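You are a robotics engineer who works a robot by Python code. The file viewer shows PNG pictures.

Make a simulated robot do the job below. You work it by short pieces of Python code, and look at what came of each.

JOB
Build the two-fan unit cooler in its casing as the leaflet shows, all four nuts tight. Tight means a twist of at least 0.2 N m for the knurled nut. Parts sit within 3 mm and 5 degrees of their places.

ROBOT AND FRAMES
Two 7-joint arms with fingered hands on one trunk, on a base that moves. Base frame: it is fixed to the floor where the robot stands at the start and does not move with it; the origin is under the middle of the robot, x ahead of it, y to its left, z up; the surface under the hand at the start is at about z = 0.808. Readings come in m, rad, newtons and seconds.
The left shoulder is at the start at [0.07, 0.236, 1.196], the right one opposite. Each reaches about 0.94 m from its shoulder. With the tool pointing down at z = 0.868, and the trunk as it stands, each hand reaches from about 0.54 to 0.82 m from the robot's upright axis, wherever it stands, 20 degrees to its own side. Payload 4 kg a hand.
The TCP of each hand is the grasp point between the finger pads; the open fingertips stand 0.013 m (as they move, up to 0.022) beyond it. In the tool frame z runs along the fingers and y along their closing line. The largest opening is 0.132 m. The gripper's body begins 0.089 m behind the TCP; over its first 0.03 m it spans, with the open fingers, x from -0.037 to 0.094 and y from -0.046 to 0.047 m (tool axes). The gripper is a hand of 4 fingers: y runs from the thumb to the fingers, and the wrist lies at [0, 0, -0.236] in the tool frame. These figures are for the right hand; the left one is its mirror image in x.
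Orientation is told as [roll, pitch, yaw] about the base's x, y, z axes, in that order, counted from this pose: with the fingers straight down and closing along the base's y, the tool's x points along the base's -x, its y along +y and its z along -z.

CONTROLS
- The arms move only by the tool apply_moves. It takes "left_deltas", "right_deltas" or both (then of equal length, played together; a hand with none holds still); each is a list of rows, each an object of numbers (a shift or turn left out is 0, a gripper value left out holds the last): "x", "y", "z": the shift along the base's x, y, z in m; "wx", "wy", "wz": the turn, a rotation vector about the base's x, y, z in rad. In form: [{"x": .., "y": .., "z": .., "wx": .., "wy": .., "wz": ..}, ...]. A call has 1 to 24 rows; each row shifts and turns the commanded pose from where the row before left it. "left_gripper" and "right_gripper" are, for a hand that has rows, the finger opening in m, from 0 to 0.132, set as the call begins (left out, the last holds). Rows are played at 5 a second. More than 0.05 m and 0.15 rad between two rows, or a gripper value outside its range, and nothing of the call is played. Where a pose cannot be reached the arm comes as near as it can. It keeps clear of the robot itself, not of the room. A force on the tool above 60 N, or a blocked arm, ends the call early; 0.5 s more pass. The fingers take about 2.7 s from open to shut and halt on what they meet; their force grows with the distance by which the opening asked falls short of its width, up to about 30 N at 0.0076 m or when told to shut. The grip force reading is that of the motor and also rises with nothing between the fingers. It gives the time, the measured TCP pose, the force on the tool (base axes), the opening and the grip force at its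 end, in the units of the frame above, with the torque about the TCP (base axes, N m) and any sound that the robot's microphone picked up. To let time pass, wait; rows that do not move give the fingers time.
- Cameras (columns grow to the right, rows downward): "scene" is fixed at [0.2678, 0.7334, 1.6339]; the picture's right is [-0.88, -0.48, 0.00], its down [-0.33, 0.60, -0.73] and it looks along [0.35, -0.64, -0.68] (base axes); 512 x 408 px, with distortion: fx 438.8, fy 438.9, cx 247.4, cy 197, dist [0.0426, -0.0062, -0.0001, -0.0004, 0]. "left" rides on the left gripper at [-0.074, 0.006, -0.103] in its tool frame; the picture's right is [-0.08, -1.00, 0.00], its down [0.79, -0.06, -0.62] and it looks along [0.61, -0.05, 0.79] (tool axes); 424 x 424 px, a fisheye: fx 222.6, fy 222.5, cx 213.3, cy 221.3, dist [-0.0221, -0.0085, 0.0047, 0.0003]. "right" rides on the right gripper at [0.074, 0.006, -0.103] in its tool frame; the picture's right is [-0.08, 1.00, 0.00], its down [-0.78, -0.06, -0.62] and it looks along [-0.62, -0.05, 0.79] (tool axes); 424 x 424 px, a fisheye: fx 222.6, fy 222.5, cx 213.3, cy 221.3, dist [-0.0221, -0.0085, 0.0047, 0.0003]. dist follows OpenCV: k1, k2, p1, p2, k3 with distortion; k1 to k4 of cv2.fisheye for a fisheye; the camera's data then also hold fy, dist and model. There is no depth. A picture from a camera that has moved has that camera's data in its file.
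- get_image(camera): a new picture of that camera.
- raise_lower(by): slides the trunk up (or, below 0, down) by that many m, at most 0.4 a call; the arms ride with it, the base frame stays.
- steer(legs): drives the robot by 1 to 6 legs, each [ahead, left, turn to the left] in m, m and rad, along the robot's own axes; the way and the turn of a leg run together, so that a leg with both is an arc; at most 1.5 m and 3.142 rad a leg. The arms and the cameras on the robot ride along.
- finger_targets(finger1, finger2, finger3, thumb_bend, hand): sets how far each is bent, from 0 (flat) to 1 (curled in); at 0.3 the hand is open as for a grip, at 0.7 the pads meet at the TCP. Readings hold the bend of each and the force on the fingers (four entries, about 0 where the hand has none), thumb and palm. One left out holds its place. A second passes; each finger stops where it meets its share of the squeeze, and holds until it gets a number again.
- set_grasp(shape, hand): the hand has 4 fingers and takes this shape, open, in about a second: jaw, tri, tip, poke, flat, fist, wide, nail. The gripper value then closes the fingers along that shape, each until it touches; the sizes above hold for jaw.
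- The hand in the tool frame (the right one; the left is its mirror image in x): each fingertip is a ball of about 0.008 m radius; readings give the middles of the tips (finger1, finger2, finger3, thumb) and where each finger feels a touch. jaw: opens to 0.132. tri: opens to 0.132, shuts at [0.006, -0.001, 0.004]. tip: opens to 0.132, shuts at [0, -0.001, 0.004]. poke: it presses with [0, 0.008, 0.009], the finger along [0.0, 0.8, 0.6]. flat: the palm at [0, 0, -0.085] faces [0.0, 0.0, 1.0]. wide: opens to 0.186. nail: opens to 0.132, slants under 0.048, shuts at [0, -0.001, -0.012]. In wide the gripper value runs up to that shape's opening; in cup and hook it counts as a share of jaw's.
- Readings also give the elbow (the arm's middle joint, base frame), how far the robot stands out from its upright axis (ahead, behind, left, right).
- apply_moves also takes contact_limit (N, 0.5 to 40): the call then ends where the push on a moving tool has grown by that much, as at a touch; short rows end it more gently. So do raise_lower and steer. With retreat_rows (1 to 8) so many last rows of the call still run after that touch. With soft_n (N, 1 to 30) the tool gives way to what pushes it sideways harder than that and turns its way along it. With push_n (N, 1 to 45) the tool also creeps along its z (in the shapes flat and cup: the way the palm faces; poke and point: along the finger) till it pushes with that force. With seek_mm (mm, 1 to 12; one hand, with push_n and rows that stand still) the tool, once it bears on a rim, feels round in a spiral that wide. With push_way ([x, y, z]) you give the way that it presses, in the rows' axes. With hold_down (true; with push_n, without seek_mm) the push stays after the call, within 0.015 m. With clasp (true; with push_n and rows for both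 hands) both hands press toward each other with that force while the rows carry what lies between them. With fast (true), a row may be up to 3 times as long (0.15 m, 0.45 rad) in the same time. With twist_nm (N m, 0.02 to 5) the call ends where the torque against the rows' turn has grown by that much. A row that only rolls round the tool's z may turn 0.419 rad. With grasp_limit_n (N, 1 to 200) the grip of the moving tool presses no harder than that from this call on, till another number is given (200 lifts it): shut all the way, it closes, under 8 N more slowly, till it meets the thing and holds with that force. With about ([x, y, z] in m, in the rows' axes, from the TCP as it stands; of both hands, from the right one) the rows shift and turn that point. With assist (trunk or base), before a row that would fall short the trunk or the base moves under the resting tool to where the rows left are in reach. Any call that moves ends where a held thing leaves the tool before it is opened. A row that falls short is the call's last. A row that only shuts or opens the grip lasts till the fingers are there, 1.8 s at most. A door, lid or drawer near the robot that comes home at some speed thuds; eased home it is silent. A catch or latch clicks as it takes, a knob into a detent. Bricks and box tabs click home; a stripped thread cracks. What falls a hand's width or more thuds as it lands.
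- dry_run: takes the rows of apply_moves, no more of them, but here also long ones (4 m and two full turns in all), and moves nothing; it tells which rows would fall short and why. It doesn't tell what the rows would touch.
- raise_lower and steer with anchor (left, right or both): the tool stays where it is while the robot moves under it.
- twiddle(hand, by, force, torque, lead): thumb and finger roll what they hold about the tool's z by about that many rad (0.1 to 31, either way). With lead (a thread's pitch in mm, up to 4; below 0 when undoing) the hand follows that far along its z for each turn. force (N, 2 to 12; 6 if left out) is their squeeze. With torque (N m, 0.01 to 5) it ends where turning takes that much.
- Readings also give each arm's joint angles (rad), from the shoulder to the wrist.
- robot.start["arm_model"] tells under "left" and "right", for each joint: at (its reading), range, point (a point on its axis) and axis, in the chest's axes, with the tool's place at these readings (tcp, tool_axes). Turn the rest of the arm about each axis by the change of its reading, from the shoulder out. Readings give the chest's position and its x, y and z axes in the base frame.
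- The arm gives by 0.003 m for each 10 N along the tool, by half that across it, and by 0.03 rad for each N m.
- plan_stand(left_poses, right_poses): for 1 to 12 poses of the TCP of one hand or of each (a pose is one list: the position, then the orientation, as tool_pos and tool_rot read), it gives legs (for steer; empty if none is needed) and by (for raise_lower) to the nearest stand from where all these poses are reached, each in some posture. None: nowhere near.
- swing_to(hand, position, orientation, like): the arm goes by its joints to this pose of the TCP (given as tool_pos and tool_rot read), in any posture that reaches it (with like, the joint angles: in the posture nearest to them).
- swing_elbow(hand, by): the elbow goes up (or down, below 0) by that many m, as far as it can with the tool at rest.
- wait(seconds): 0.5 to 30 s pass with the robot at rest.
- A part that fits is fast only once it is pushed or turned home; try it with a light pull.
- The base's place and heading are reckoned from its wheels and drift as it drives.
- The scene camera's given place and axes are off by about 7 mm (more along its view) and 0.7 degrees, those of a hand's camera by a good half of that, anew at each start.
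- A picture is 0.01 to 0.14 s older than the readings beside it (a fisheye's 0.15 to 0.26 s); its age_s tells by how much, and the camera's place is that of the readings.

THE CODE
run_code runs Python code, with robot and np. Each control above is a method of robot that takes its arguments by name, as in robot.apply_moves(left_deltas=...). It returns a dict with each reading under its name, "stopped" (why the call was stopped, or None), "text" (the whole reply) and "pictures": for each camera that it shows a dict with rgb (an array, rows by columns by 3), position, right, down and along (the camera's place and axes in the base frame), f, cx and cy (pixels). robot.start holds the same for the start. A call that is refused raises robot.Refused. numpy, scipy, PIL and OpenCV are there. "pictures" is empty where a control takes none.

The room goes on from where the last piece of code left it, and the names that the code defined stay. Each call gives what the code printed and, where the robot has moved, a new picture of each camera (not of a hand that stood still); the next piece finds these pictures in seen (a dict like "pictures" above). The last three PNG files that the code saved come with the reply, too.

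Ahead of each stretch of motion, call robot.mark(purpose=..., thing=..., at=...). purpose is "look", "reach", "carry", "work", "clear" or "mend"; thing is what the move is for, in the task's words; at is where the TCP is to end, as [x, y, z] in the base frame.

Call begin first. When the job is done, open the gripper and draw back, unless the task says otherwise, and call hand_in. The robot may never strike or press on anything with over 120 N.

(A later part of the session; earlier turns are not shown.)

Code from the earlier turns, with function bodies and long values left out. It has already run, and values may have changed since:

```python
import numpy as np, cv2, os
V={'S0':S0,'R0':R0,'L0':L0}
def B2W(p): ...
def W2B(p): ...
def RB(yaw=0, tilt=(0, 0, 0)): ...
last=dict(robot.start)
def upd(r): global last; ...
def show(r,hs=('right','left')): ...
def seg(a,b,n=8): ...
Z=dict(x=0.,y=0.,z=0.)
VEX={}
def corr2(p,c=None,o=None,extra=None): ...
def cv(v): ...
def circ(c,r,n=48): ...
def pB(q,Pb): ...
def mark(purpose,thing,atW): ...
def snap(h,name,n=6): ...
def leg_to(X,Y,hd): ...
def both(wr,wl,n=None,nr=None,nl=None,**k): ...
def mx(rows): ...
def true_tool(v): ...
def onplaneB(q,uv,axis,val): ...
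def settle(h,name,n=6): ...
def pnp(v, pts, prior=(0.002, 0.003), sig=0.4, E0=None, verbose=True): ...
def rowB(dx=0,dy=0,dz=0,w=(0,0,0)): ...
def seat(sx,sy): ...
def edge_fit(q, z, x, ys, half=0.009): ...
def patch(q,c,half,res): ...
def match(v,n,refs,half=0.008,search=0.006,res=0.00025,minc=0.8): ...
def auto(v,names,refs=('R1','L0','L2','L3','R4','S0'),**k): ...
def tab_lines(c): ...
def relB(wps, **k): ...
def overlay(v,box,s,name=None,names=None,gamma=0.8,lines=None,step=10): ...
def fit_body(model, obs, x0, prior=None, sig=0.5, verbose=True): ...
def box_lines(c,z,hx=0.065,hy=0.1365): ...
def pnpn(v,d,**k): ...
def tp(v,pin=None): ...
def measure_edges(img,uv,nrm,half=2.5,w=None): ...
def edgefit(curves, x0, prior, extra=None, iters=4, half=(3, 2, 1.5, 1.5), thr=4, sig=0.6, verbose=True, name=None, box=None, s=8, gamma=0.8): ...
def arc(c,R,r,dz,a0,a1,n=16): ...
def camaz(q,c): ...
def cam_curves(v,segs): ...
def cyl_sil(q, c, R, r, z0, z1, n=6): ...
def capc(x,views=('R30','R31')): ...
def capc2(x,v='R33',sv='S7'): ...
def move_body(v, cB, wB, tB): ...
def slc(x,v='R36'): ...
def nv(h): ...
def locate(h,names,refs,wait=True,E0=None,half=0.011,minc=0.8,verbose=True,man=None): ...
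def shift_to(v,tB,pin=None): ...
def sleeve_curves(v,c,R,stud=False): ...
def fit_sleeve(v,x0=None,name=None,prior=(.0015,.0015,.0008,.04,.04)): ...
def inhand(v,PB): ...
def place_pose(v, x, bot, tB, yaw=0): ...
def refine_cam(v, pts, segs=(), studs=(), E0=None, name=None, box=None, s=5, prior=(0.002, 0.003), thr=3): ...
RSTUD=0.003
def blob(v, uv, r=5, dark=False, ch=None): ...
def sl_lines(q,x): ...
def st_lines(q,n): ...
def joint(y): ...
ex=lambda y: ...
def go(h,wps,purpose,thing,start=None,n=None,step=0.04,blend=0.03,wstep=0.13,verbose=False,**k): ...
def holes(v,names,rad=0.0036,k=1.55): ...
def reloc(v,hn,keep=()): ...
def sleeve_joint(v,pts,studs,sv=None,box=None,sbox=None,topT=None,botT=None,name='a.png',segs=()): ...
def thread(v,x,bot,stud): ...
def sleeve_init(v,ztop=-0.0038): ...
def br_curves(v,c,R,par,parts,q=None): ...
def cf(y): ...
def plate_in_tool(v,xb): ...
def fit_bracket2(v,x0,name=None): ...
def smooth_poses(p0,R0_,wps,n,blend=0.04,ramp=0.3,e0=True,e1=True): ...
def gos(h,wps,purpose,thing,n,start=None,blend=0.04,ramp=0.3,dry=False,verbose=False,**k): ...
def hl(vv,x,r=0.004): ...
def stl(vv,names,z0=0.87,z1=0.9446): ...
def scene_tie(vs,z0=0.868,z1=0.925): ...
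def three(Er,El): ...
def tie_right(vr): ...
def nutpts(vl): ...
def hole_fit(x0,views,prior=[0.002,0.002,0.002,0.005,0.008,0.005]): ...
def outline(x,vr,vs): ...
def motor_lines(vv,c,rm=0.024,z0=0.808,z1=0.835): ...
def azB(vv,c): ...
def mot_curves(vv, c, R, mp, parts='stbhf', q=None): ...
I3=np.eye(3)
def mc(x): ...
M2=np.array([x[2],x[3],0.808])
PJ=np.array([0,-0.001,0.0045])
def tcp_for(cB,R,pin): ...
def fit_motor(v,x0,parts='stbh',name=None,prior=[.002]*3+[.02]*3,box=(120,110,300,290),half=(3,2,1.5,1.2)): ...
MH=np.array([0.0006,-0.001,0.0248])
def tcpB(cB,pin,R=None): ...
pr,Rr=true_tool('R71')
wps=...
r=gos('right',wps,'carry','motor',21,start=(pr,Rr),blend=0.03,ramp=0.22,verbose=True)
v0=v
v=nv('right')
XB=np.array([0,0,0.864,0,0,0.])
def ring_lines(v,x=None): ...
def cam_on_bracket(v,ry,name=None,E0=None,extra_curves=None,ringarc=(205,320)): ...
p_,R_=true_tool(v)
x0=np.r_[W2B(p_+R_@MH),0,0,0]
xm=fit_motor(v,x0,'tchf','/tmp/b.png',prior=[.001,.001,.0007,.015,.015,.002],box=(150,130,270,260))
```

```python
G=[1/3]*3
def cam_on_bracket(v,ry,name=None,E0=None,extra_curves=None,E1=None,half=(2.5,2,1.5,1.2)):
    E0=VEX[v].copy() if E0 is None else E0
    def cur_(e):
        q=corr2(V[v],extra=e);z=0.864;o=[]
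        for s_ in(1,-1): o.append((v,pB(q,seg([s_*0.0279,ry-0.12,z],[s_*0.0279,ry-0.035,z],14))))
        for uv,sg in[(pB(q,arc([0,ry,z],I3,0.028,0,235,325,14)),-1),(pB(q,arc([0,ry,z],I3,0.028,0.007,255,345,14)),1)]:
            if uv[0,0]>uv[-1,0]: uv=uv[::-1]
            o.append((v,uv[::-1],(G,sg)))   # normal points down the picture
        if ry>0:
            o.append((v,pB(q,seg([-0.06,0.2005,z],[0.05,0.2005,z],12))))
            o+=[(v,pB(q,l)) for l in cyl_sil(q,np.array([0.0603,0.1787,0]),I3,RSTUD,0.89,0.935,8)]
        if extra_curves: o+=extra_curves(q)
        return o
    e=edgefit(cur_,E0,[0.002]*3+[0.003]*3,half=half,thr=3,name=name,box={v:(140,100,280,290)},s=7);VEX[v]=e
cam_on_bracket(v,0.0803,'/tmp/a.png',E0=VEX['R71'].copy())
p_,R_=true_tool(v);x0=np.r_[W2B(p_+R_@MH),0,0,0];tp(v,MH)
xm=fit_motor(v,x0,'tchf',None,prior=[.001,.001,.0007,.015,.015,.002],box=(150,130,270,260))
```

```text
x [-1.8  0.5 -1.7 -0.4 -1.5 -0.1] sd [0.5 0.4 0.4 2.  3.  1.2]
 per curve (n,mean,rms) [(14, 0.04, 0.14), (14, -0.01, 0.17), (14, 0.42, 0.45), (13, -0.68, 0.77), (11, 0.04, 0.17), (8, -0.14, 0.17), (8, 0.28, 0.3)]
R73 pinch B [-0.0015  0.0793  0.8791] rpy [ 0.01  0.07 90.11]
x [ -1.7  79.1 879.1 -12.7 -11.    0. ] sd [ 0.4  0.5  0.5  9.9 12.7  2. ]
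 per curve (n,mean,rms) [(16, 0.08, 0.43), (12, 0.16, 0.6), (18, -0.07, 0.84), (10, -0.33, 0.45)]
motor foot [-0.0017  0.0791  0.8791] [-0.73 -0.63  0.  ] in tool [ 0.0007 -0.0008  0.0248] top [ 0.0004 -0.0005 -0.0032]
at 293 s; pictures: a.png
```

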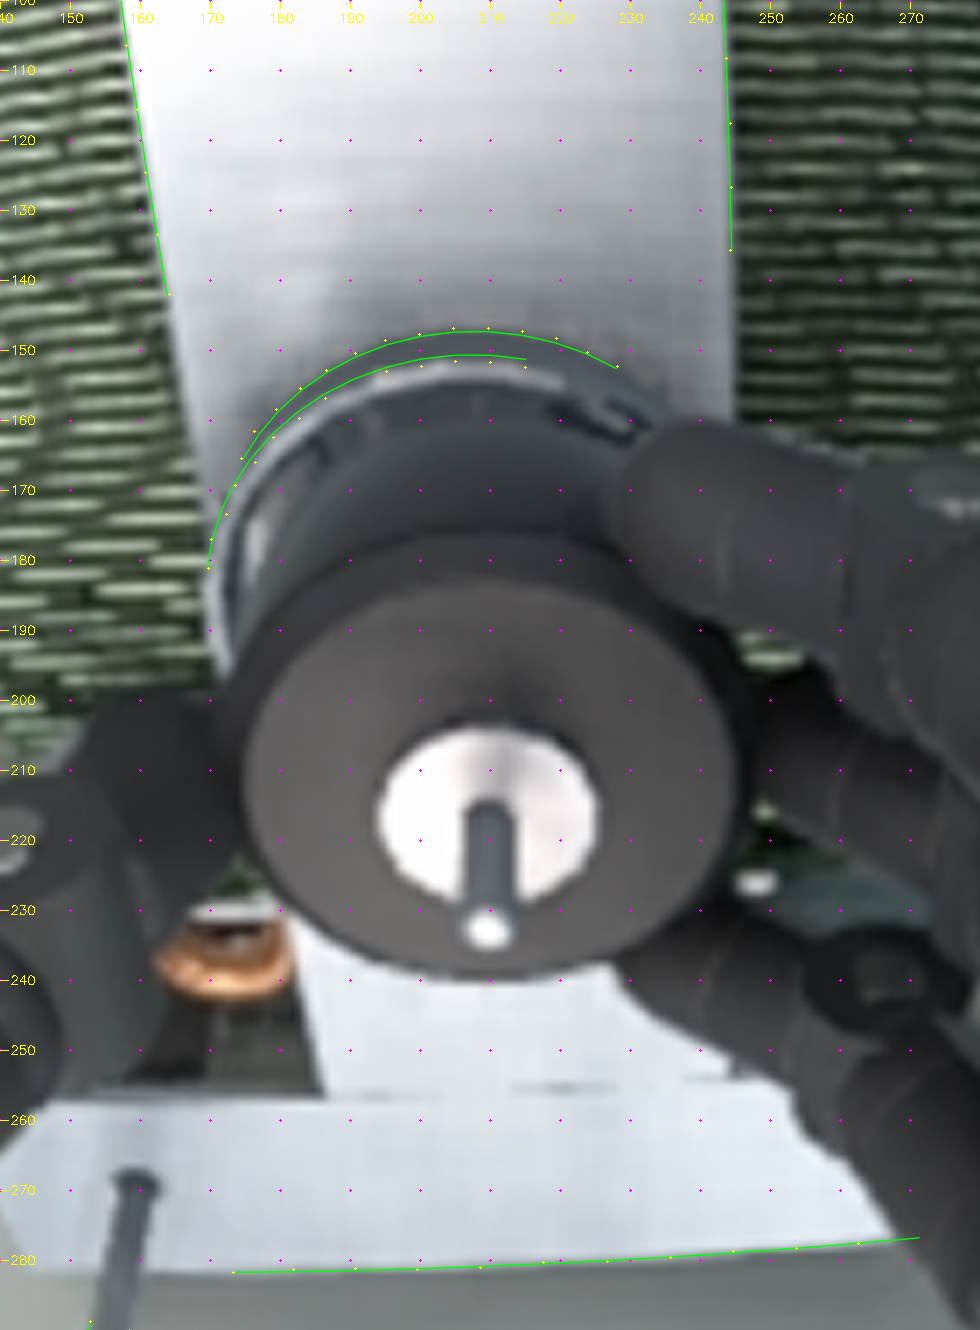

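```python
rows=relB([[0.0016,0.0011,-0.003],[0.0016,0.0011,-0.018]],n=7,blend=0.001)
r=upd(robot.apply_moves(right_deltas=rows,contact_limit=4));show(r,('right',))
v0=v;v=nv('right');settle('right',v);show(last,('right',));VEX[v]=VEX[v0].copy()
cam_on_bracket(v,0.0803,'/tmp/a.png');tp(v,MH)
p_,R_=true_tool(v);x0=np.r_[W2B(p_+R_@MH),0,0,0]
xm=fit_motor(v,x0,'tchf',None,prior=[.001,.001,.0007,.015,.015,.002])
```

```text
t 294.5 stopped: stopped in row 7 (right hand): the force on the tool changed by as much as was asked; the commanded pose now lies on the row's line, as far along as the tool got
  right B [0.0002 0.0821 0.8918] rpyB [ 0.08  0.1  90.26] F [-1.4, -0.5, -1.4] T [-0.02, 0.02, 0.05] open 0.0357 gf 19.7
     q [1.714, 0.068, -1.988, 1.721, -1.147, 0.08, 0.171] bend [0.64, 0.57, 0.65, 0.57] ff [7.6, 6.7, 5.8, 0.1, 17.2, 0.1]
  | right_touch: [[0.0189, 0.016, 0.005], [0.0002, 0.0237, 0.0054], [-0.0181, 0.0141, 0.0052], [0.0001, -0.0241, 0.0034]] | right joints allow a turn about the tool's z of: [2.967, -3.491] | stopped in row 7 (right hand): the force on the tool changed by as much as was asked; the commanded pose now lies on the row's line, as far along as the tool got
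t 295.1 stopped: None
  right B [0.0002 0.0821 0.8918] rpyB [ 0.07  0.09 90.25] F [-0.3, -0.8, -1.2] T [-0.03, 0.06, 0.0] open 0.0357 gf 20.6
     q [1.714, 0.068, -1.99, 1.721, -1.145, 0.08, 0.171] bend [0.64, 0.57, 0.65, 0.57] ff [7.5, 6.7, 5.8, 0.0, 17.2, 0.0]
  | left_mean force: [0.16, -0.52, 0.14] | right_mean force: [-0.7, -0.76, -0.98] | right_touch: [[0.0189, 0.0164, 0.0048], [-0.0009, 0.0237, 0.0048], [-0.0178, 0.0142, 0.0056], [0.0, -0.0237, 0.0032]]
x [-0.9  0.6 -2.7 -2.6  0.1 -5. ] sd [0.4 0.4 0.3 2.1 3.  1.3]
 per curve (n,mean,rms) [(14, 0.05, 0.2), (14, 0.05, 0.1), (11, -0.0, 0.79), (3, -0.23, 0.82), (12, -0.03, 0.33), (6, -0.24, 0.26), (8, 0.14, 0.28)]
R74 pinch B [0.0006 0.0813 0.8641] rpy [ 0.02  0.24 89.96]
x [  0.5  81.2 864.  -16.8  -7.6   0. ] sd [ 0.4  0.5  0.5 10.2 11.8  2. ]
 per curve (n,mean,rms) [(16, 0.04, 0.42), (12, 0.14, 0.52), (18, 0.01, 0.8), (10, -0.34, 0.44)]
motor foot [0.0005 0.0812 0.864 ] [-0.96 -0.44  0.  ] in tool [ 0.0007 -0.0008  0.0249] top [ 0.0003 -0.0006 -0.0031]
at 295 s; pictures: scene, right, a.png
```

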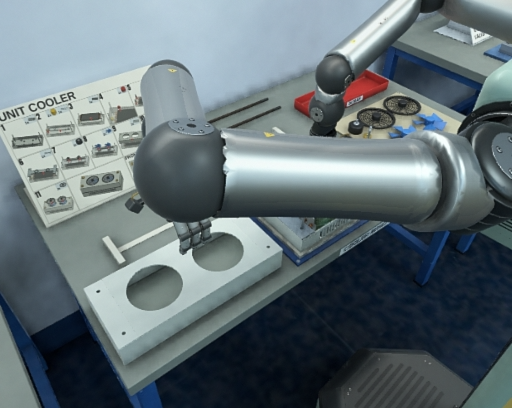

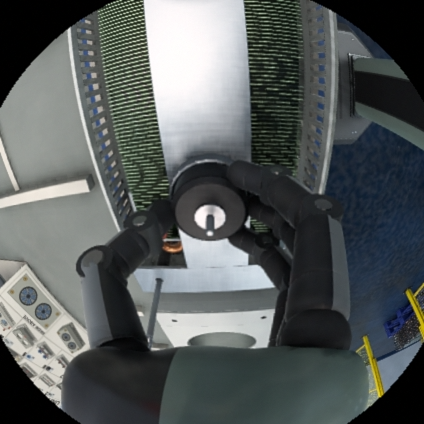

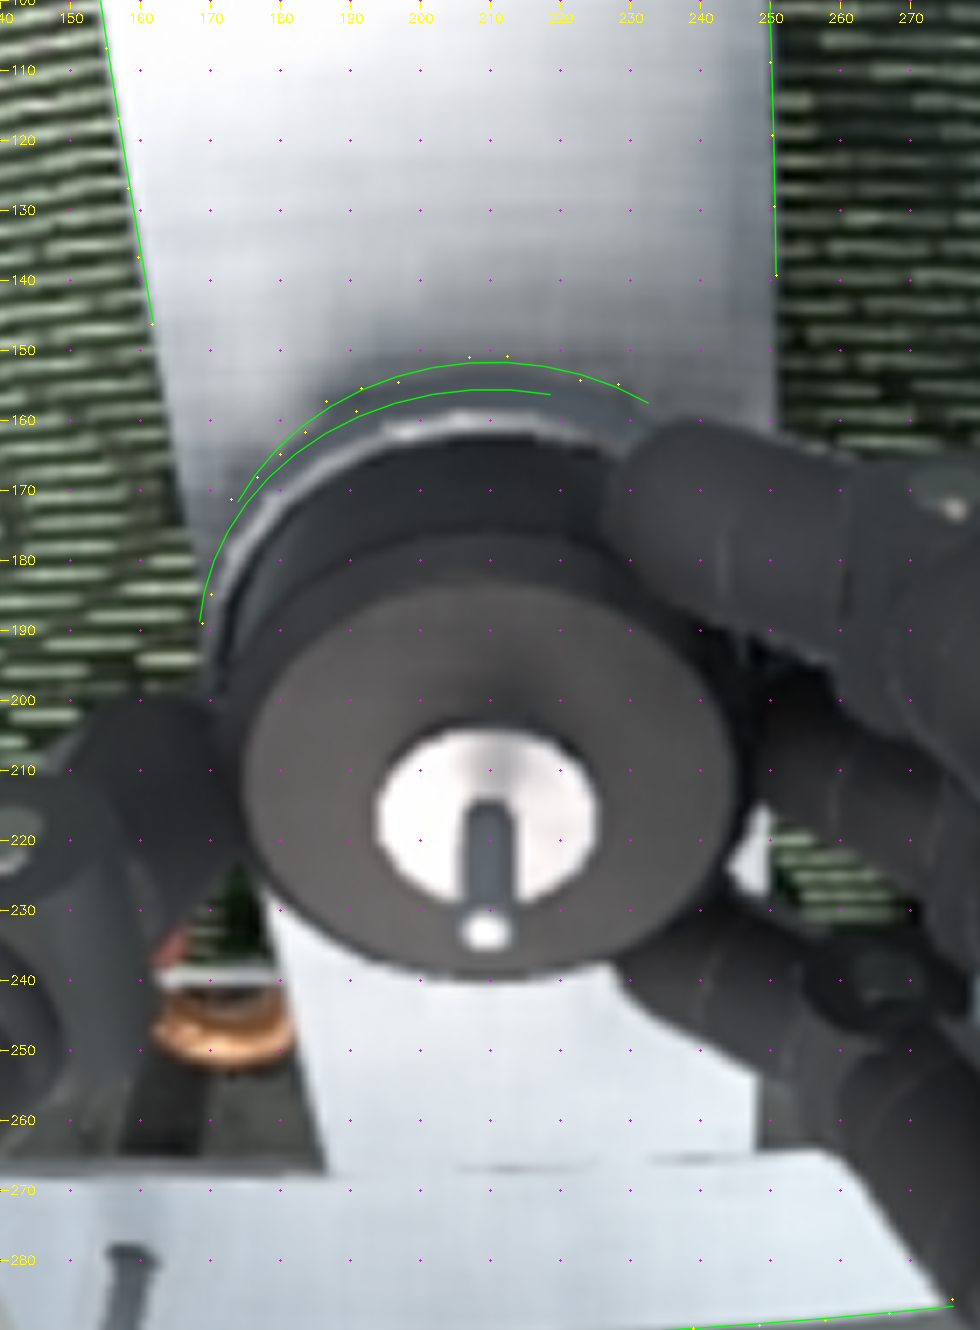

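```python
mark('work','motor',true_tool(v)[0])
r=upd(robot.apply_moves(right_deltas=[Z]*5,push_n=12,push_way=[0,0,-1]));show(r,('right',))
v0=v;v=nv('right');settle('right',v);show(last,('right',));VEX[v]=VEX[v0].copy()
cam_on_bracket(v,0.0803,'/tmp/a.png');tp(v,MH)
p_,R_=true_tool(v);x0=np.r_[W2B(p_+R_@MH),0,0,0]
xm=fit_motor(v,x0,'tchf',None,prior=[.001,.001,.001,.015,.015,.002])
```

```text
t 296.2 stopped: None
  right B [0.0018 0.0834 0.8909] rpyB [ 0.01 -0.1  90.14] F [-1.6, -0.8, 10.8] T [0.01, 0.09, 0.02] open 0.036 gf 20.3
     q [1.71, 0.066, -1.99, 1.714, -1.145, 0.08, 0.166] bend [0.64, 0.57, 0.65, 0.57] ff [8.8, 7.4, 6.5, 0.0, 18.3, 0.0]
  | left_mean force: [0.11, 0.02, 0.03] | right_mean force: [-2.26, -1.63, 8.71] | right_touch: [[0.0192, 0.0163, 0.0053], [0.0005, 0.0244, 0.0049], [-0.0176, 0.0138, 0.0052], [-0.0013, -0.0242, 0.0026]] | right joints allow a turn about the tool's z of: [2.967, -3.491]
t 296.8 stopped: None
  right B [0.0018 0.0834 0.8909] rpyB [ 0.02 -0.1  90.15] F [-2.9, -1.4, 10.8] T [-0.02, 0.04, 0.04] open 0.036 gf 20.6
     q [1.71, 0.066, -1.99, 1.714, -1.145, 0.08, 0.166] bend [0.64, 0.57, 0.65, 0.57] ff [8.9, 7.5, 6.4, 0.0, 18.2, 0.0]
  | left_mean force: [0.05, 0.04, 0.38] | right_mean force: [-2.34, -1.79, 10.9] | right_touch: [[0.0193, 0.0155, 0.0051], [0.0002, 0.0239, 0.0052], [-0.0189, 0.014, 0.0051], [0.0, -0.0238, 0.0026]]
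x [-2.   1.1 -2.7 -6.5  2.2 -5. ] sd [0.4 0.4 0.3 2.2 3.1 1.2]
 per curve (n,mean,rms) [(14, -0.0, 0.22), (14, 0.1, 0.27), (9, 0.24, 0.74), (5, -0.45, 0.58), (11, -0.11, 0.26), (6, -0.28, 0.29), (8, 0.13, 0.23)]
R75 pinch B [0.001  0.0821 0.8629] rpy [-0.02  0.3  89.86]
x [  0.8  82.2 863.1 -14.5  -9.5   0. ] sd [ 0.4  0.6  0.5 10.7 12.3  2. ]
 per curve (n,mean,rms) [(16, 0.11, 0.37), (12, 0.13, 0.48), (17, -0.05, 0.9), (10, -0.3, 0.4)]
motor foot [0.0008 0.0822 0.8631] [-0.83 -0.55  0.  ] in tool [ 0.0005 -0.0007  0.0247] top [ 0.0002 -0.0005 -0.0033]
at 297 s; pictures: scene, a.png
```

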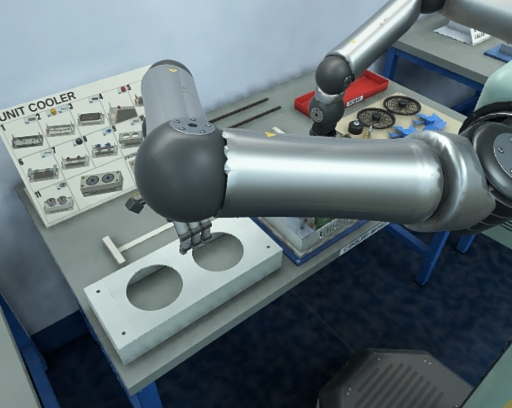

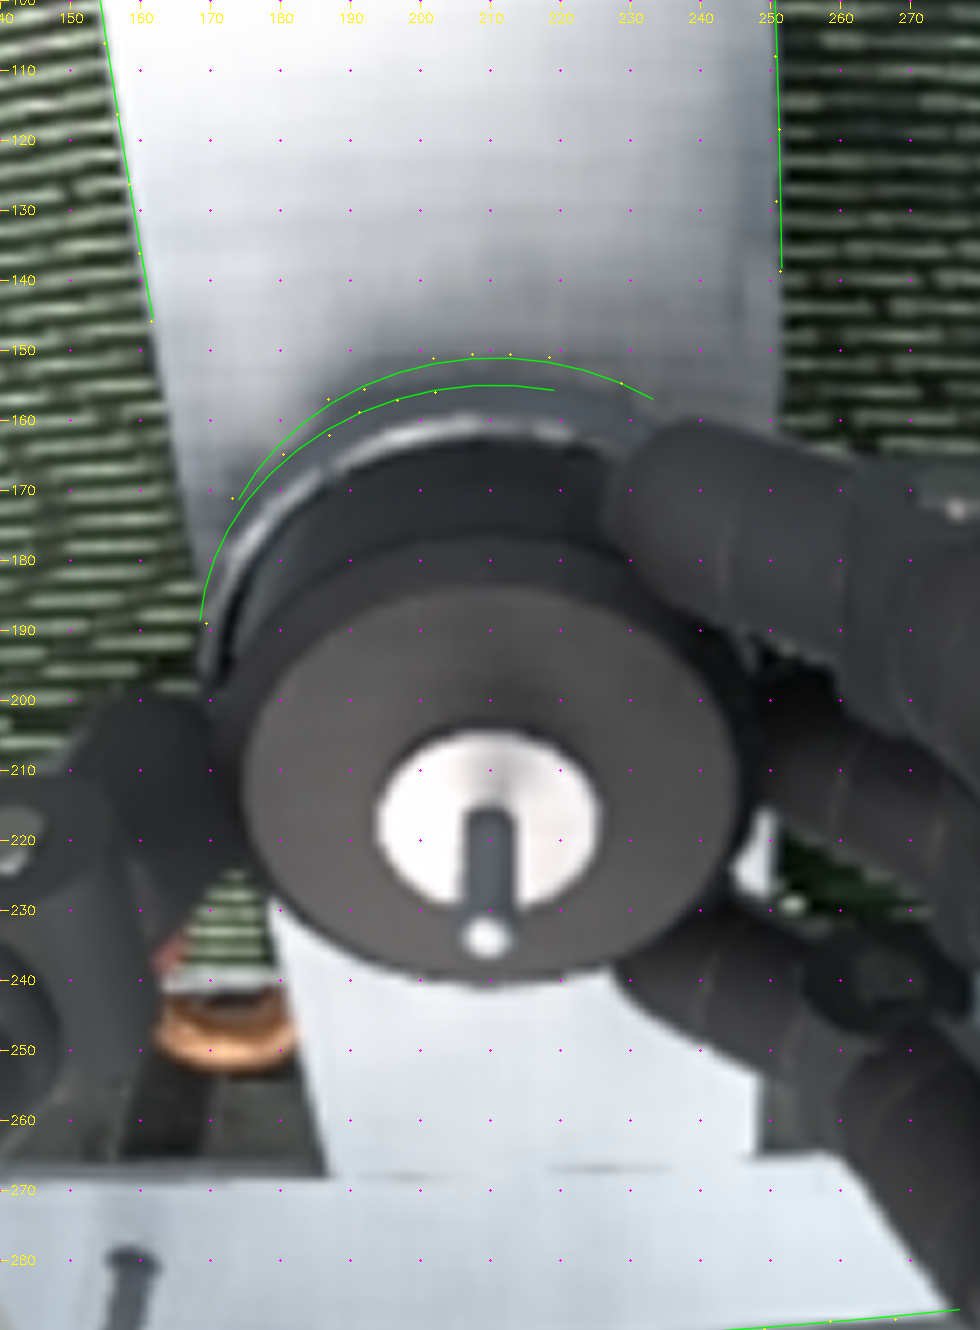

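```python
r=upd(robot.apply_moves(right_deltas=[rowB(dx=-0.0005,dy=-0.0006,dz=0.002),rowB(dx=-0.0003,dy=-0.0005,dz=0.0012)]));show(r,('right',))
mark('clear','motor',true_tool(v)[0]+[0,0,0.05])
r=upd(robot.apply_moves(right_deltas=[Z],right_gripper=0.060));show(r,('right',))
v0=v;v=nv('right');snap('right',v);VEX[v]=VEX['R73'].copy()
pr,Rr=true_tool(v);b=W2B(pr)
g2_=tcpB(M2+[0,0,0.0205],PJ)
wps=[(B2W(b+[0,0,0.05]),Rr),(B2W(np.array([0.02,-0.05,0.975])),RB(90)),(B2W(np.array([0.12,-0.20,0.975])),RB(90)),(g2_[0]+[0,0,0.07],g2_[1]),g2_]
rows=gos('right',wps,'reach','motor',22,start=(pr,Rr),blend=0.03,ramp=0.2,verbose=True,dry=True)
```

```text
t 297.5 stopped: None
  right B [0.0014 0.0828 0.8914] rpyB [ 0.03 -0.14 90.16] F [0.9, 1.3, 2.8] T [-0.01, 0.04, -0.01] open 0.0358 gf 19.7
     q [1.712, 0.072, -1.988, 1.724, -1.145, 0.077, 0.169] bend [0.64, 0.57, 0.65, 0.57] ff [7.2, 7.2, 6.6, 0.0, 18.3, 0.0]
  | right_touch: [[0.0189, 0.016, 0.005], [0.0, 0.0237, 0.005], [-0.0174, 0.014, 0.005], [-0.0002, -0.0233, 0.003]] | right joints allow a turn about the tool's z of: [2.967, -3.491]
t 300.0 stopped: None
  right B [0.0022 0.0811 0.8914] rpyB [-0.04  0.05 90.26] F [-0.4, -0.7, 0.0] T [-0.03, 0.01, 0.01] open 0.0606 gf 0.1
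     q [1.714, 0.072, -1.988, 1.723, -1.147, 0.079, 0.171] bend [0.52, 0.51, 0.52, 0.52] ff [0.0, 0.0, 0.0, 0.0, 0.0, 0.0]
  | left_mean force: [0.08, 0.1, -0.03] | right_mean force: [0.0, 0.22, -0.08] | right joints allow a turn about the tool's z of: [2.967, -3.491]
(22, np.float64(0.0307), np.float64(0.001))
[[ 0.001  0.081  0.895]
 [ 0.001  0.081  0.911]
 [ 0.001  0.075  0.931]
 [ 0.004  0.057  0.946]
 [ 0.008  0.028  0.954]
 [ 0.013 -0.001  0.962]
 [ 0.017 -0.03   0.969]
 [ 0.027 -0.058  0.974]
 [ 0.043 -0.084  0.975]
 [ 0.06  -0.109  0.975]
 [ 0.077 -0.135  0.975]
 [ 0.094 -0.161  0.975]
 [ 0.111 -0.186  0.974]
 [ 0.127 -0.209  0.967]
 [ 0.144 -0.23   0.952]
 [ 0.16  -0.251  0.936]
 [ 0.176 -0.272  0.921]
 [ 0.19  -0.288  0.902]
 [ 0.195 -0.295  0.878]
 [ 0.195 -0.295  0.854]
 [ 0.195 -0.295  0.838]
 [ 0.195 -0.295  0.833]]
every row is in reach
right fingertips at the last pose, as now bent (base frame): [[0.495, -0.499, 0.827], [0.504, -0.478, 0.827], [0.514, -0.457, 0.827], [0.575, -0.511, 0.829]]
at 300 s; pictures: scene, right
```

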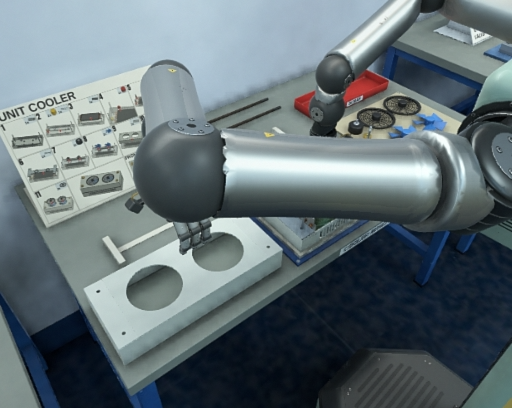

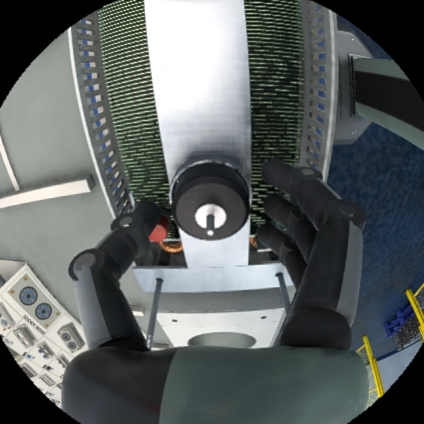

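```python
g2_=tcpB(M2+[0.0005,0,0.0205],PJ);wps[-2]=(g2_[0]+[0,0,0.07],g2_[1]);wps[-1]=g2_
r=gos('right',wps,'reach','motor',22,start=(pr,Rr),blend=0.03,ramp=0.2,right_gripper=0.057)
v=locate('right',['n1','n2','n4','m2','bdFL','bdBL','bsFR','bsBR','f1','g1','g2','f2'],refs=('R71','R36','R44','R51','R67'),E0=VEX['R71'])
xm=fit_motor(v,np.r_[M2,0,0,0],'tcbhf','/tmp/a.png',prior=[.002,.002,.0005,.002,.002,.002])
tp(v,PJ);show(last,('right',))
```

```text
(22, np.float64(0.0307), np.float64(0.001))
t 304.9 stopped: None
  right B [ 0.1949 -0.2932  0.832 ] rpyB [ 0.14 -0.19 89.83] F [-0.9, 0.0, 0.8] T [0.04, 0.02, 0.01] open 0.0562 gf 0.0
     q [1.597, 0.691, -2.131, 1.213, -1.059, 0.204, -0.892] bend [0.53, 0.54, 0.53, 0.53] ff [0.0, 1.2, 0.1, 0.1, 0.0, 0.0]
  | right_touch: [-, [0.0001, 0.0385, 0.0118], -, -] | right joints allow a turn about the tool's z of: [4.189, -2.269]
few points {}
x [ 194.4 -294.4  807.8   -2.3    0.1   -0. ] sd [0.1 0.2 0.4 3.3 2.  2. ]
 per curve (n,mean,rms) [(15, -0.18, 0.54), (12, 0.21, 0.59), (12, 0.27, 0.37), (18, -0.17, 0.7), (7, -1.03, 1.04)]
motor foot [ 0.1944 -0.2944  0.8078] [-0.13  0.01 -0.  ] in tool [ 0.0004 -0.002   0.0224] top [ 0.0003 -0.002  -0.0056]
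R77 pinch B [ 0.1934 -0.294   0.8256] rpy [ 0.09 -0.09 89.73]
t 305.4 stopped: None
  right B [ 0.195  -0.2934  0.8317] rpyB [ 0.11 -0.19 89.82] F [0.0, -0.3, 0.2] T [-0.02, 0.02, 0.0] open 0.0566 gf 0.1
     q [1.597, 0.693, -2.131, 1.215, -1.058, 0.204, -0.892] bend [0.53, 0.53, 0.53, 0.53] ff [0.1, 0.6, 0.1, 0.1, 0.0, 0.0]
  | left_mean force: [-0.04, 0.0, -0.27] | right_mean force: [0.45, -0.52, 0.82] | right_touch: [-, [0.0004, 0.0398, 0.0131], -, -]
at 305 s; pictures: scene, right, a.png
```

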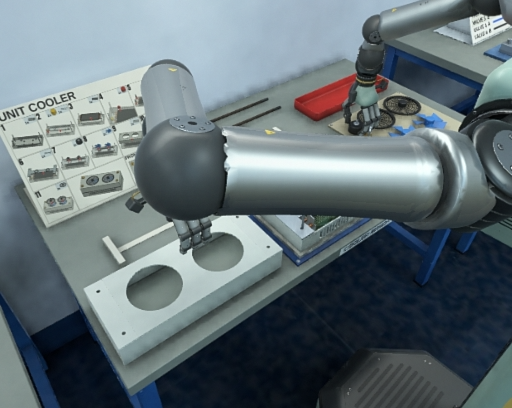

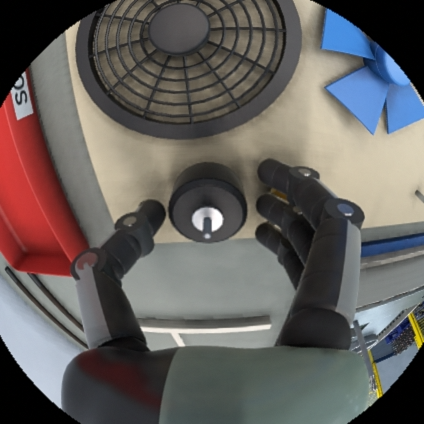

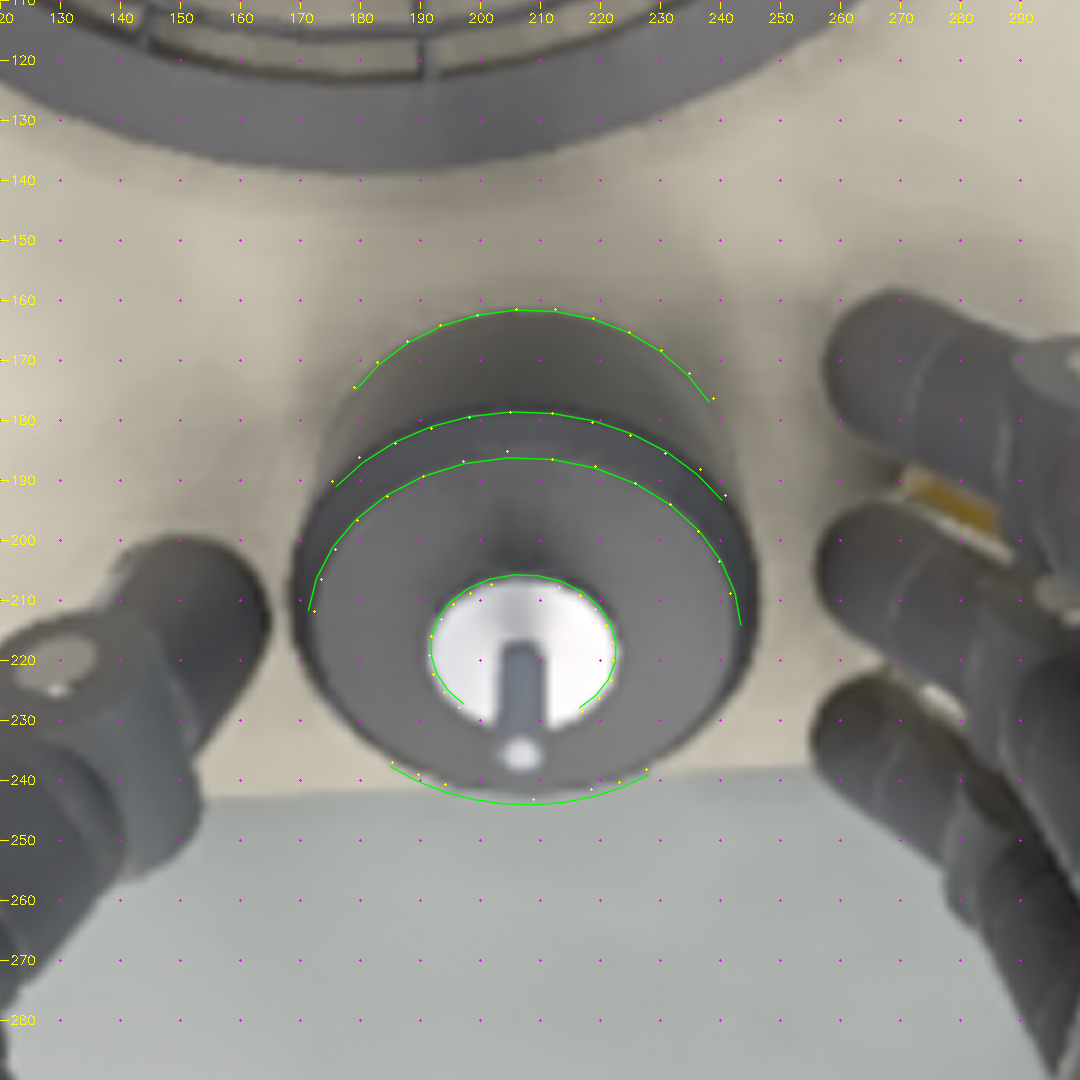

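```python
r=upd(robot.apply_moves(right_deltas=[rowB(dx=0.0012,dy=-0.0003,dz=0.0022),Z,Z],right_gripper=0.0,grasp_limit_n=20));show(r,('right',))
v0=v;v=nv('right');settle('right',v);show(last,('right',));VEX[v]=VEX['R71'].copy()
p_,R_=true_tool(v);xm=fit_motor(v,np.r_[W2B(p_+R_@MH),0,0,0],'tcbh',None,prior=[.002,.002,.002,.01,.01,.002])
MH2=inhand(v,xm[:3]);print(MH2)
assert last['right_grip force' if 'right_grip force' in last else [k for k in last if k.startswith('right_grip')][0]]>10
pr,Rr=true_tool(v)
wps=[(pr+[0,0,0.045],Rr),tcpB([0.16,-0.24,0.935],MH2),tcpB([0.09,-0.13,0.96],MH2),tcpB([0.0,-0.0803,0.935],MH2),tcpB([-0.0,-0.0803,0.881],MH2)]
rows=gos('right',wps,'carry','motor',20,start=(pr,Rr),blend=0.025,ramp=0.22,verbose=True,dry=True)
```

```text
t 306.5 stopped: None
  right B [ 0.1965 -0.2952  0.834 ] rpyB [ 0.2  -0.14 89.75] F [-0.3, -0.2, -0.3] T [0.0, 0.0, -0.02] open 0.0422 gf 0.1
     q [1.6, 0.693, -2.131, 1.213, -1.063, 0.206, -0.895] bend [0.6, 0.56, 0.6, 0.55] ff [0.0, 0.6, 0.0, 0.0, 0.2, 0.0]
  | left_mean force: [-0.02, 0.21, 0.07] | right_mean force: [-0.01, 0.39, -0.25] | right_touch: [-, [-0.0006, 0.0229, 0.0065], -, [-0.0013, -0.0241, 0.0043]] | right joints allow a turn about the tool's z of: [4.189, -2.269]
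t 307.0 stopped: None
  right B [ 0.1964 -0.2952  0.834 ] rpyB [ 0.2  -0.14 89.74] F [0.0, -0.5, 0.2] T [0.04, 0.02, 0.01] open 0.0385 gf 6.8
     q [1.6, 0.693, -2.131, 1.213, -1.061, 0.206, -0.895] bend [0.64, 0.56, 0.63, 0.55] ff [0.8, 0.0, 0.9, 0.1, 1.1, 0.0]
  | left_mean force: [-0.12, 0.18, 0.03] | right_mean force: [-0.61, 0.37, 0.16] | right_touch: [[0.018, 0.0135, 0.006], -, [-0.0176, 0.014, 0.0057], [-0.0005, -0.0265, 0.004]]
x [ 195.3 -296.1  809.5    2.7   -9.3    0. ] sd [0.3 0.3 0.6 5.8 9.7 2. ]
 per curve (n,mean,rms) [(14, -0.13, 0.61), (12, 0.37, 0.63), (11, -0.01, 0.25), (20, -0.32, 0.4)]
motor foot [ 0.1953 -0.2961  0.8095] [ 0.15 -0.53  0.  ] in tool [ 0.0002 -0.0015  0.0228] top [ 0.0003 -0.0012 -0.0052]
[ 0.0002 -0.0015  0.0228]
Traceback (most recent call last):
  File "code177", line 5, in <module>
    assert last['right_grip force' if 'right_grip force' in last else [k for k in last if k.startswith('right_grip')][0]]>10
           ^^^^^^^^^^^^^^^^^^^^^^^^^^^^^^^^^^^^^^^^^^^^^^^^^^^^^^^^^^^^^^^^^^^^^^^^^^^^^^^^^^^^^^^^^^^^^^^^^^^^^^^^^^^^^^^^^
AssertionError
at 307 s; pictures: scene, right
```

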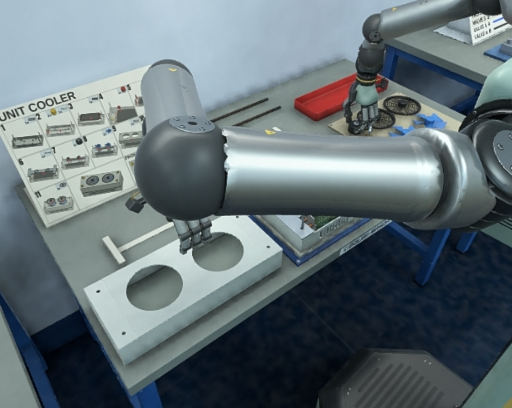

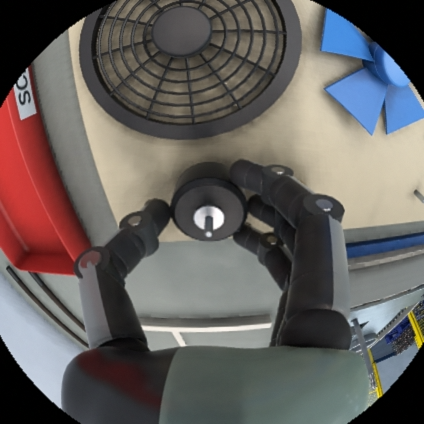

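```python
v=nv('right');settle('right',v);show(last,('right',));VEX[v]=VEX['R71'].copy()
gk=[k for k in last if k.startswith('right_grip')][0];print(gk,last[gk]);assert last[gk]>12
p_,R_=true_tool(v);xm=fit_motor(v,np.r_[W2B(p_+R_@MH2),0,0,0],'tcbh',None,prior=[.002,.002,.002,.01,.01,.002])
MH2=inhand(v,xm[:3]);print(MH2)
pr,Rr=true_tool(v)
wps=[(pr+[0,0,0.045],Rr),tcpB([0.16,-0.24,0.935],MH2),tcpB([0.09,-0.13,0.96],MH2),tcpB([0.0,-0.0803,0.935],MH2),tcpB([-0.0,-0.0803,0.881],MH2)]
rows=gos('right',wps,'carry','motor',20,start=(pr,Rr),blend=0.025,ramp=0.22,verbose=True,dry=True)
```

```text
t 307.5 stopped: None
  right B [ 0.197  -0.2951  0.8328] rpyB [ 0.24 -0.22 89.74] F [0.6, -0.4, -0.4] T [0.01, 0.02, -0.01] open 0.0375 gf 13.9
     q [1.6, 0.693, -2.131, 1.211, -1.061, 0.206, -0.895] bend [0.65, 0.57, 0.64, 0.56] ff [3.3, 4.3, 3.8, 0.1, 11.6, 0.0]
  | left_mean force: [0.09, -0.04, -0.07] | right_mean force: [0.0, -0.45, 0.04] | right_touch: [[0.02, 0.013, 0.0053], [-0.0008, 0.023, 0.0052], [-0.0187, 0.0141, 0.005], [-0.0004, -0.0258, 0.0032]]
right_gripper_force 13.9
x [ 196.1 -296.3  809.2    0.3   -0.8    0. ] sd [0.2 0.3 0.6 5.9 8.1 2. ]
 per curve (n,mean,rms) [(12, 0.05, 0.61), (12, 0.26, 0.64), (10, 0.08, 0.32), (20, -0.3, 0.34)]
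motor foot [ 0.1961 -0.2963  0.8092] [ 0.01 -0.04  0.  ] in tool [ 0.0006 -0.0017  0.0219] top [ 0.0005 -0.0016 -0.0061]
[ 0.0006 -0.0017  0.0219]
(20, np.float64(0.0263), np.float64(0.002))
[[ 0.194 -0.296  0.836]
 [ 0.194 -0.296  0.849]
 [ 0.193 -0.294  0.869]
 [ 0.188 -0.285  0.89 ]
 [ 0.179 -0.272  0.911]
 [ 0.17  -0.258  0.931]
 [ 0.16  -0.242  0.949]
 [ 0.148 -0.224  0.96 ]
 [ 0.135 -0.202  0.965]
 [ 0.121 -0.18   0.97 ]
 [ 0.107 -0.159  0.975]
 [ 0.092 -0.138  0.979]
 [ 0.073 -0.122  0.977]
 [ 0.051 -0.109  0.972]
 [ 0.029 -0.097  0.965]
 [ 0.009 -0.085  0.957]
 [-0.001 -0.08   0.941]
 [-0.002 -0.08   0.921]
 [-0.002 -0.08   0.908]
 [-0.002 -0.08   0.903]]
every row is in reach
right fingertips at the last pose, as now bent (base frame): [[0.425, -0.231, 0.901], [0.424, -0.205, 0.901], [0.442, -0.188, 0.901], [0.479, -0.23, 0.903]]
at 307 s; pictures: scene
```

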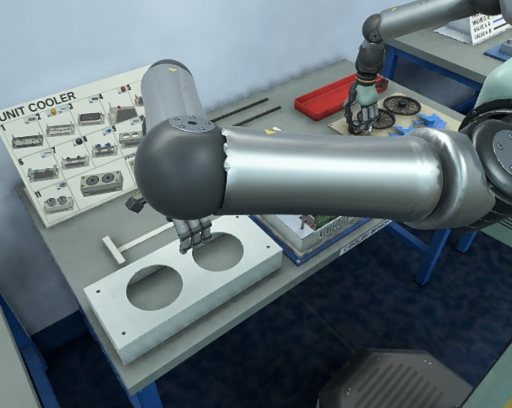

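```python
MH2=np.array([0.0005,-0.001,0.0245])
wps=[(pr+[0,0,0.045],Rr),tcpB([0.16,-0.24,0.935],MH2),tcpB([0.09,-0.13,0.955],MH2),tcpB([0.0,-0.0803,0.935],MH2),tcpB([0.0,-0.0803,0.881],MH2)]
r=gos('right',wps,'carry','motor',20,start=(pr,Rr),blend=0.025,ramp=0.22)
v0=v;v=nv('right');settle('right',v);show(last,('right',));VEX[v]=VEX['R73'].copy()
overlay(v,(100,0,330,340),4.5,'/tmp/a.png',names=['stBL','stFL','stBR','stFR','cap'],lines=ring_lines(v))
```

```text
(20, np.float64(0.0263), np.float64(0.002))
t 311.9 stopped: None
  right B [ 0.0016 -0.0789  0.9092] rpyB [ 0.21 -0.14 90.05] F [-0.4, -0.5, -1.1] T [-0.01, -0.01, -0.03] open 0.0362 gf 20.2
     q [1.772, 0.538, -2.021, 2.068, -1.18, -0.009, 0.019] bend [0.65, 0.58, 0.64, 0.56] ff [5.1, 6.3, 7.2, 0.0, 16.8, 0.1]
  | right_touch: [[0.0179, 0.0125, 0.0046], [-0.0011, 0.0241, 0.0047], [-0.0192, 0.0145, 0.0042], [-0.0008, -0.0247, 0.0034]] | right joints allow a turn about the tool's z of: [2.967, -3.142]
t 312.4 stopped: None
  right B [ 0.0014 -0.0791  0.9092] rpyB [ 0.21 -0.11 90.03] F [0.2, 0.6, -1.3] T [0.02, -0.01, -0.01] open 0.0362 gf 20.2
     q [1.772, 0.539, -2.021, 2.068, -1.182, -0.009, 0.019] bend [0.65, 0.58, 0.64, 0.56] ff [5.1, 6.3, 7.2, 0.1, 16.9, 0.0]
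  | left_mean force: [-0.32, 0.17, -0.12] | right_mean force: [0.19, 0.27, -1.94] | right_touch: [[0.0178, 0.0131, 0.0053], [-0.0003, 0.0223, 0.0044], [-0.0187, 0.015, 0.0048], [-0.0009, -0.0246, 0.0025]]
at 312 s; pictures: scene, right, a.png
```

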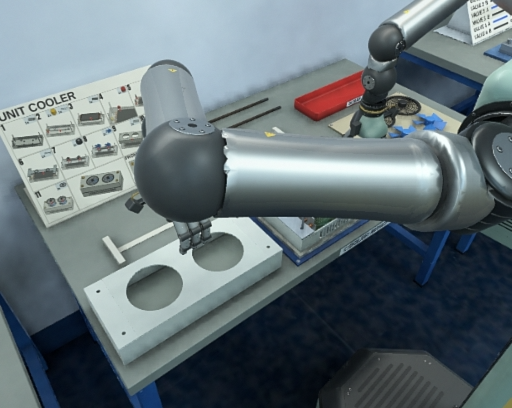

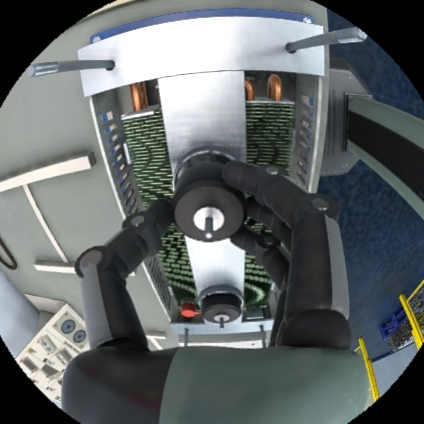

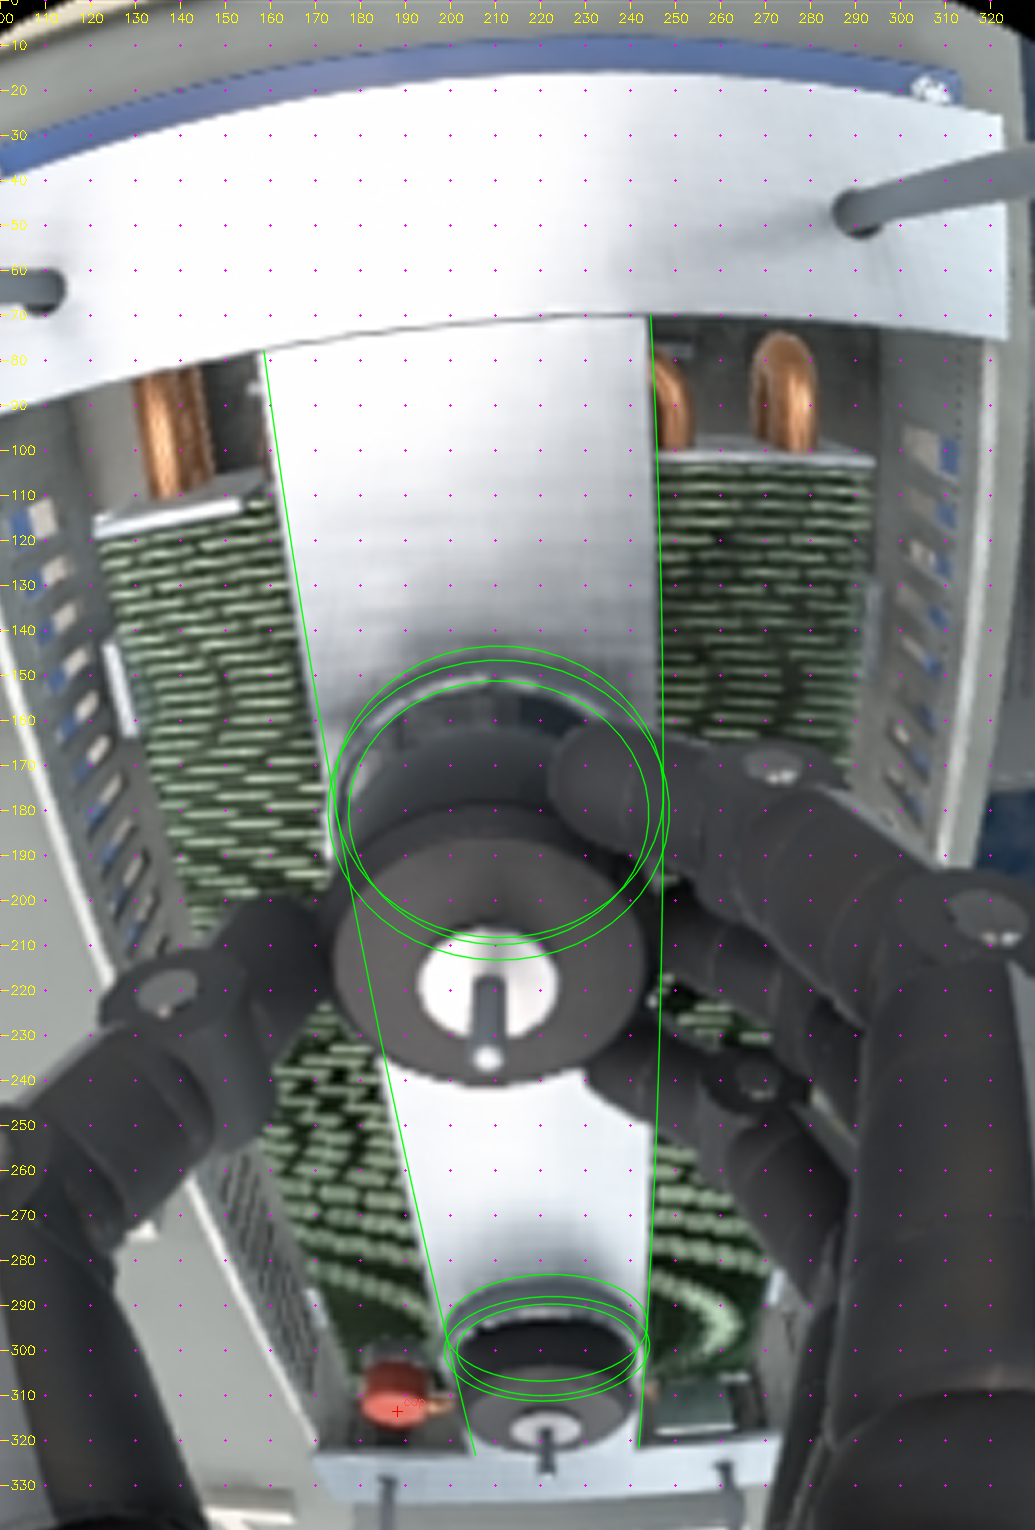

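```python
def xc(q): return [(v,pB(q,seg([-0.05,-0.2005,0.864],[0.05,-0.2005,0.864],10))),(v,pB(q,seg([-0.075,-0.16,0.864],[-0.035,-0.16,0.864],6))),(v,pB(q,seg([0.035,-0.16,0.864],[0.07,-0.16,0.864],6)))]+[(v,pB(q,seg([s_*0.0279,-0.02,0.864],[s_*0.0279,0.05,0.864],8))) for s_ in(1,-1)]
def cam_on_bracket2(v,ry,name=None,half=(3,2,1.5,1.2),ring=True):
    def cur_(e):
        q=corr2(V[v],extra=e);z=0.864;o=xc(q)
        for s_ in(1,-1): o.append((v,pB(q,seg([s_*0.0279,ry-0.07,z],[s_*0.0279,ry-0.03,z],10))))
        if ring:
            uv=pB(q,arc([0,ry,z],I3,0.028,0,235,325,14))
            if uv[0,0]>uv[-1,0]: uv=uv[::-1]
            o.append((v,uv[::-1],(G,-1)))
        return o
    VEX[v]=edgefit(cur_,VEX[v].copy(),[0.002]*3+[0.003]*3,half=half,thr=3,name=name,box={v:(130,0,290,290)},s=5)
cam_on_bracket2(v,-0.0803,'/tmp/a.png',ring=False);tp(v,MH2)
p_,R_=true_tool(v);xm=fit_motor(v,np.r_[W2B(p_+R_@MH2),0,0,0],'tcbhf','/tmp/b.png',prior=[.002,.002,.001,.015,.015,.002],box=(150,130,270,260))
overlay(v,(160,130,260,200),12,'/tmp/c.png',names=['cap'],lines=ring_lines(v),gamma=0.6)
```

```text
x [-2.4  1.3 -1.4 -3.5  0.   1.8] sd [0.5 0.6 0.5 3.9 3.4 1.2]
 per curve (n,mean,rms) [(10, -0.43, 0.45), (6, 0.45, 0.47), (6, 0.18, 0.2), (8, 0.12, 0.18), (8, 0.09, 0.45), (10, 0.17, 0.22), (10, -0.27, 0.33)]
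R80 pinch B [-0.0003 -0.0797  0.8831] rpy [ 0.13  0.08 90.13]
x [ -0.4 -79.5 882.9 -48.9  10.   -0. ] sd [ 0.3  0.4  0.4  7.4 10.4  2. ]
 per curve (n,mean,rms) [(15, 0.12, 0.62), (12, 0.1, 0.56), (9, 0.06, 0.6), (19, -0.11, 0.77), (10, -0.35, 0.48)]
motor foot [-0.0004 -0.0795  0.8829] [-2.8   0.57 -0.  ] in tool [ 0.0003 -0.001   0.0246] top [-0.001  -0.0012 -0.0033]
at 312 s; pictures: a.png, b.png, c.png
```

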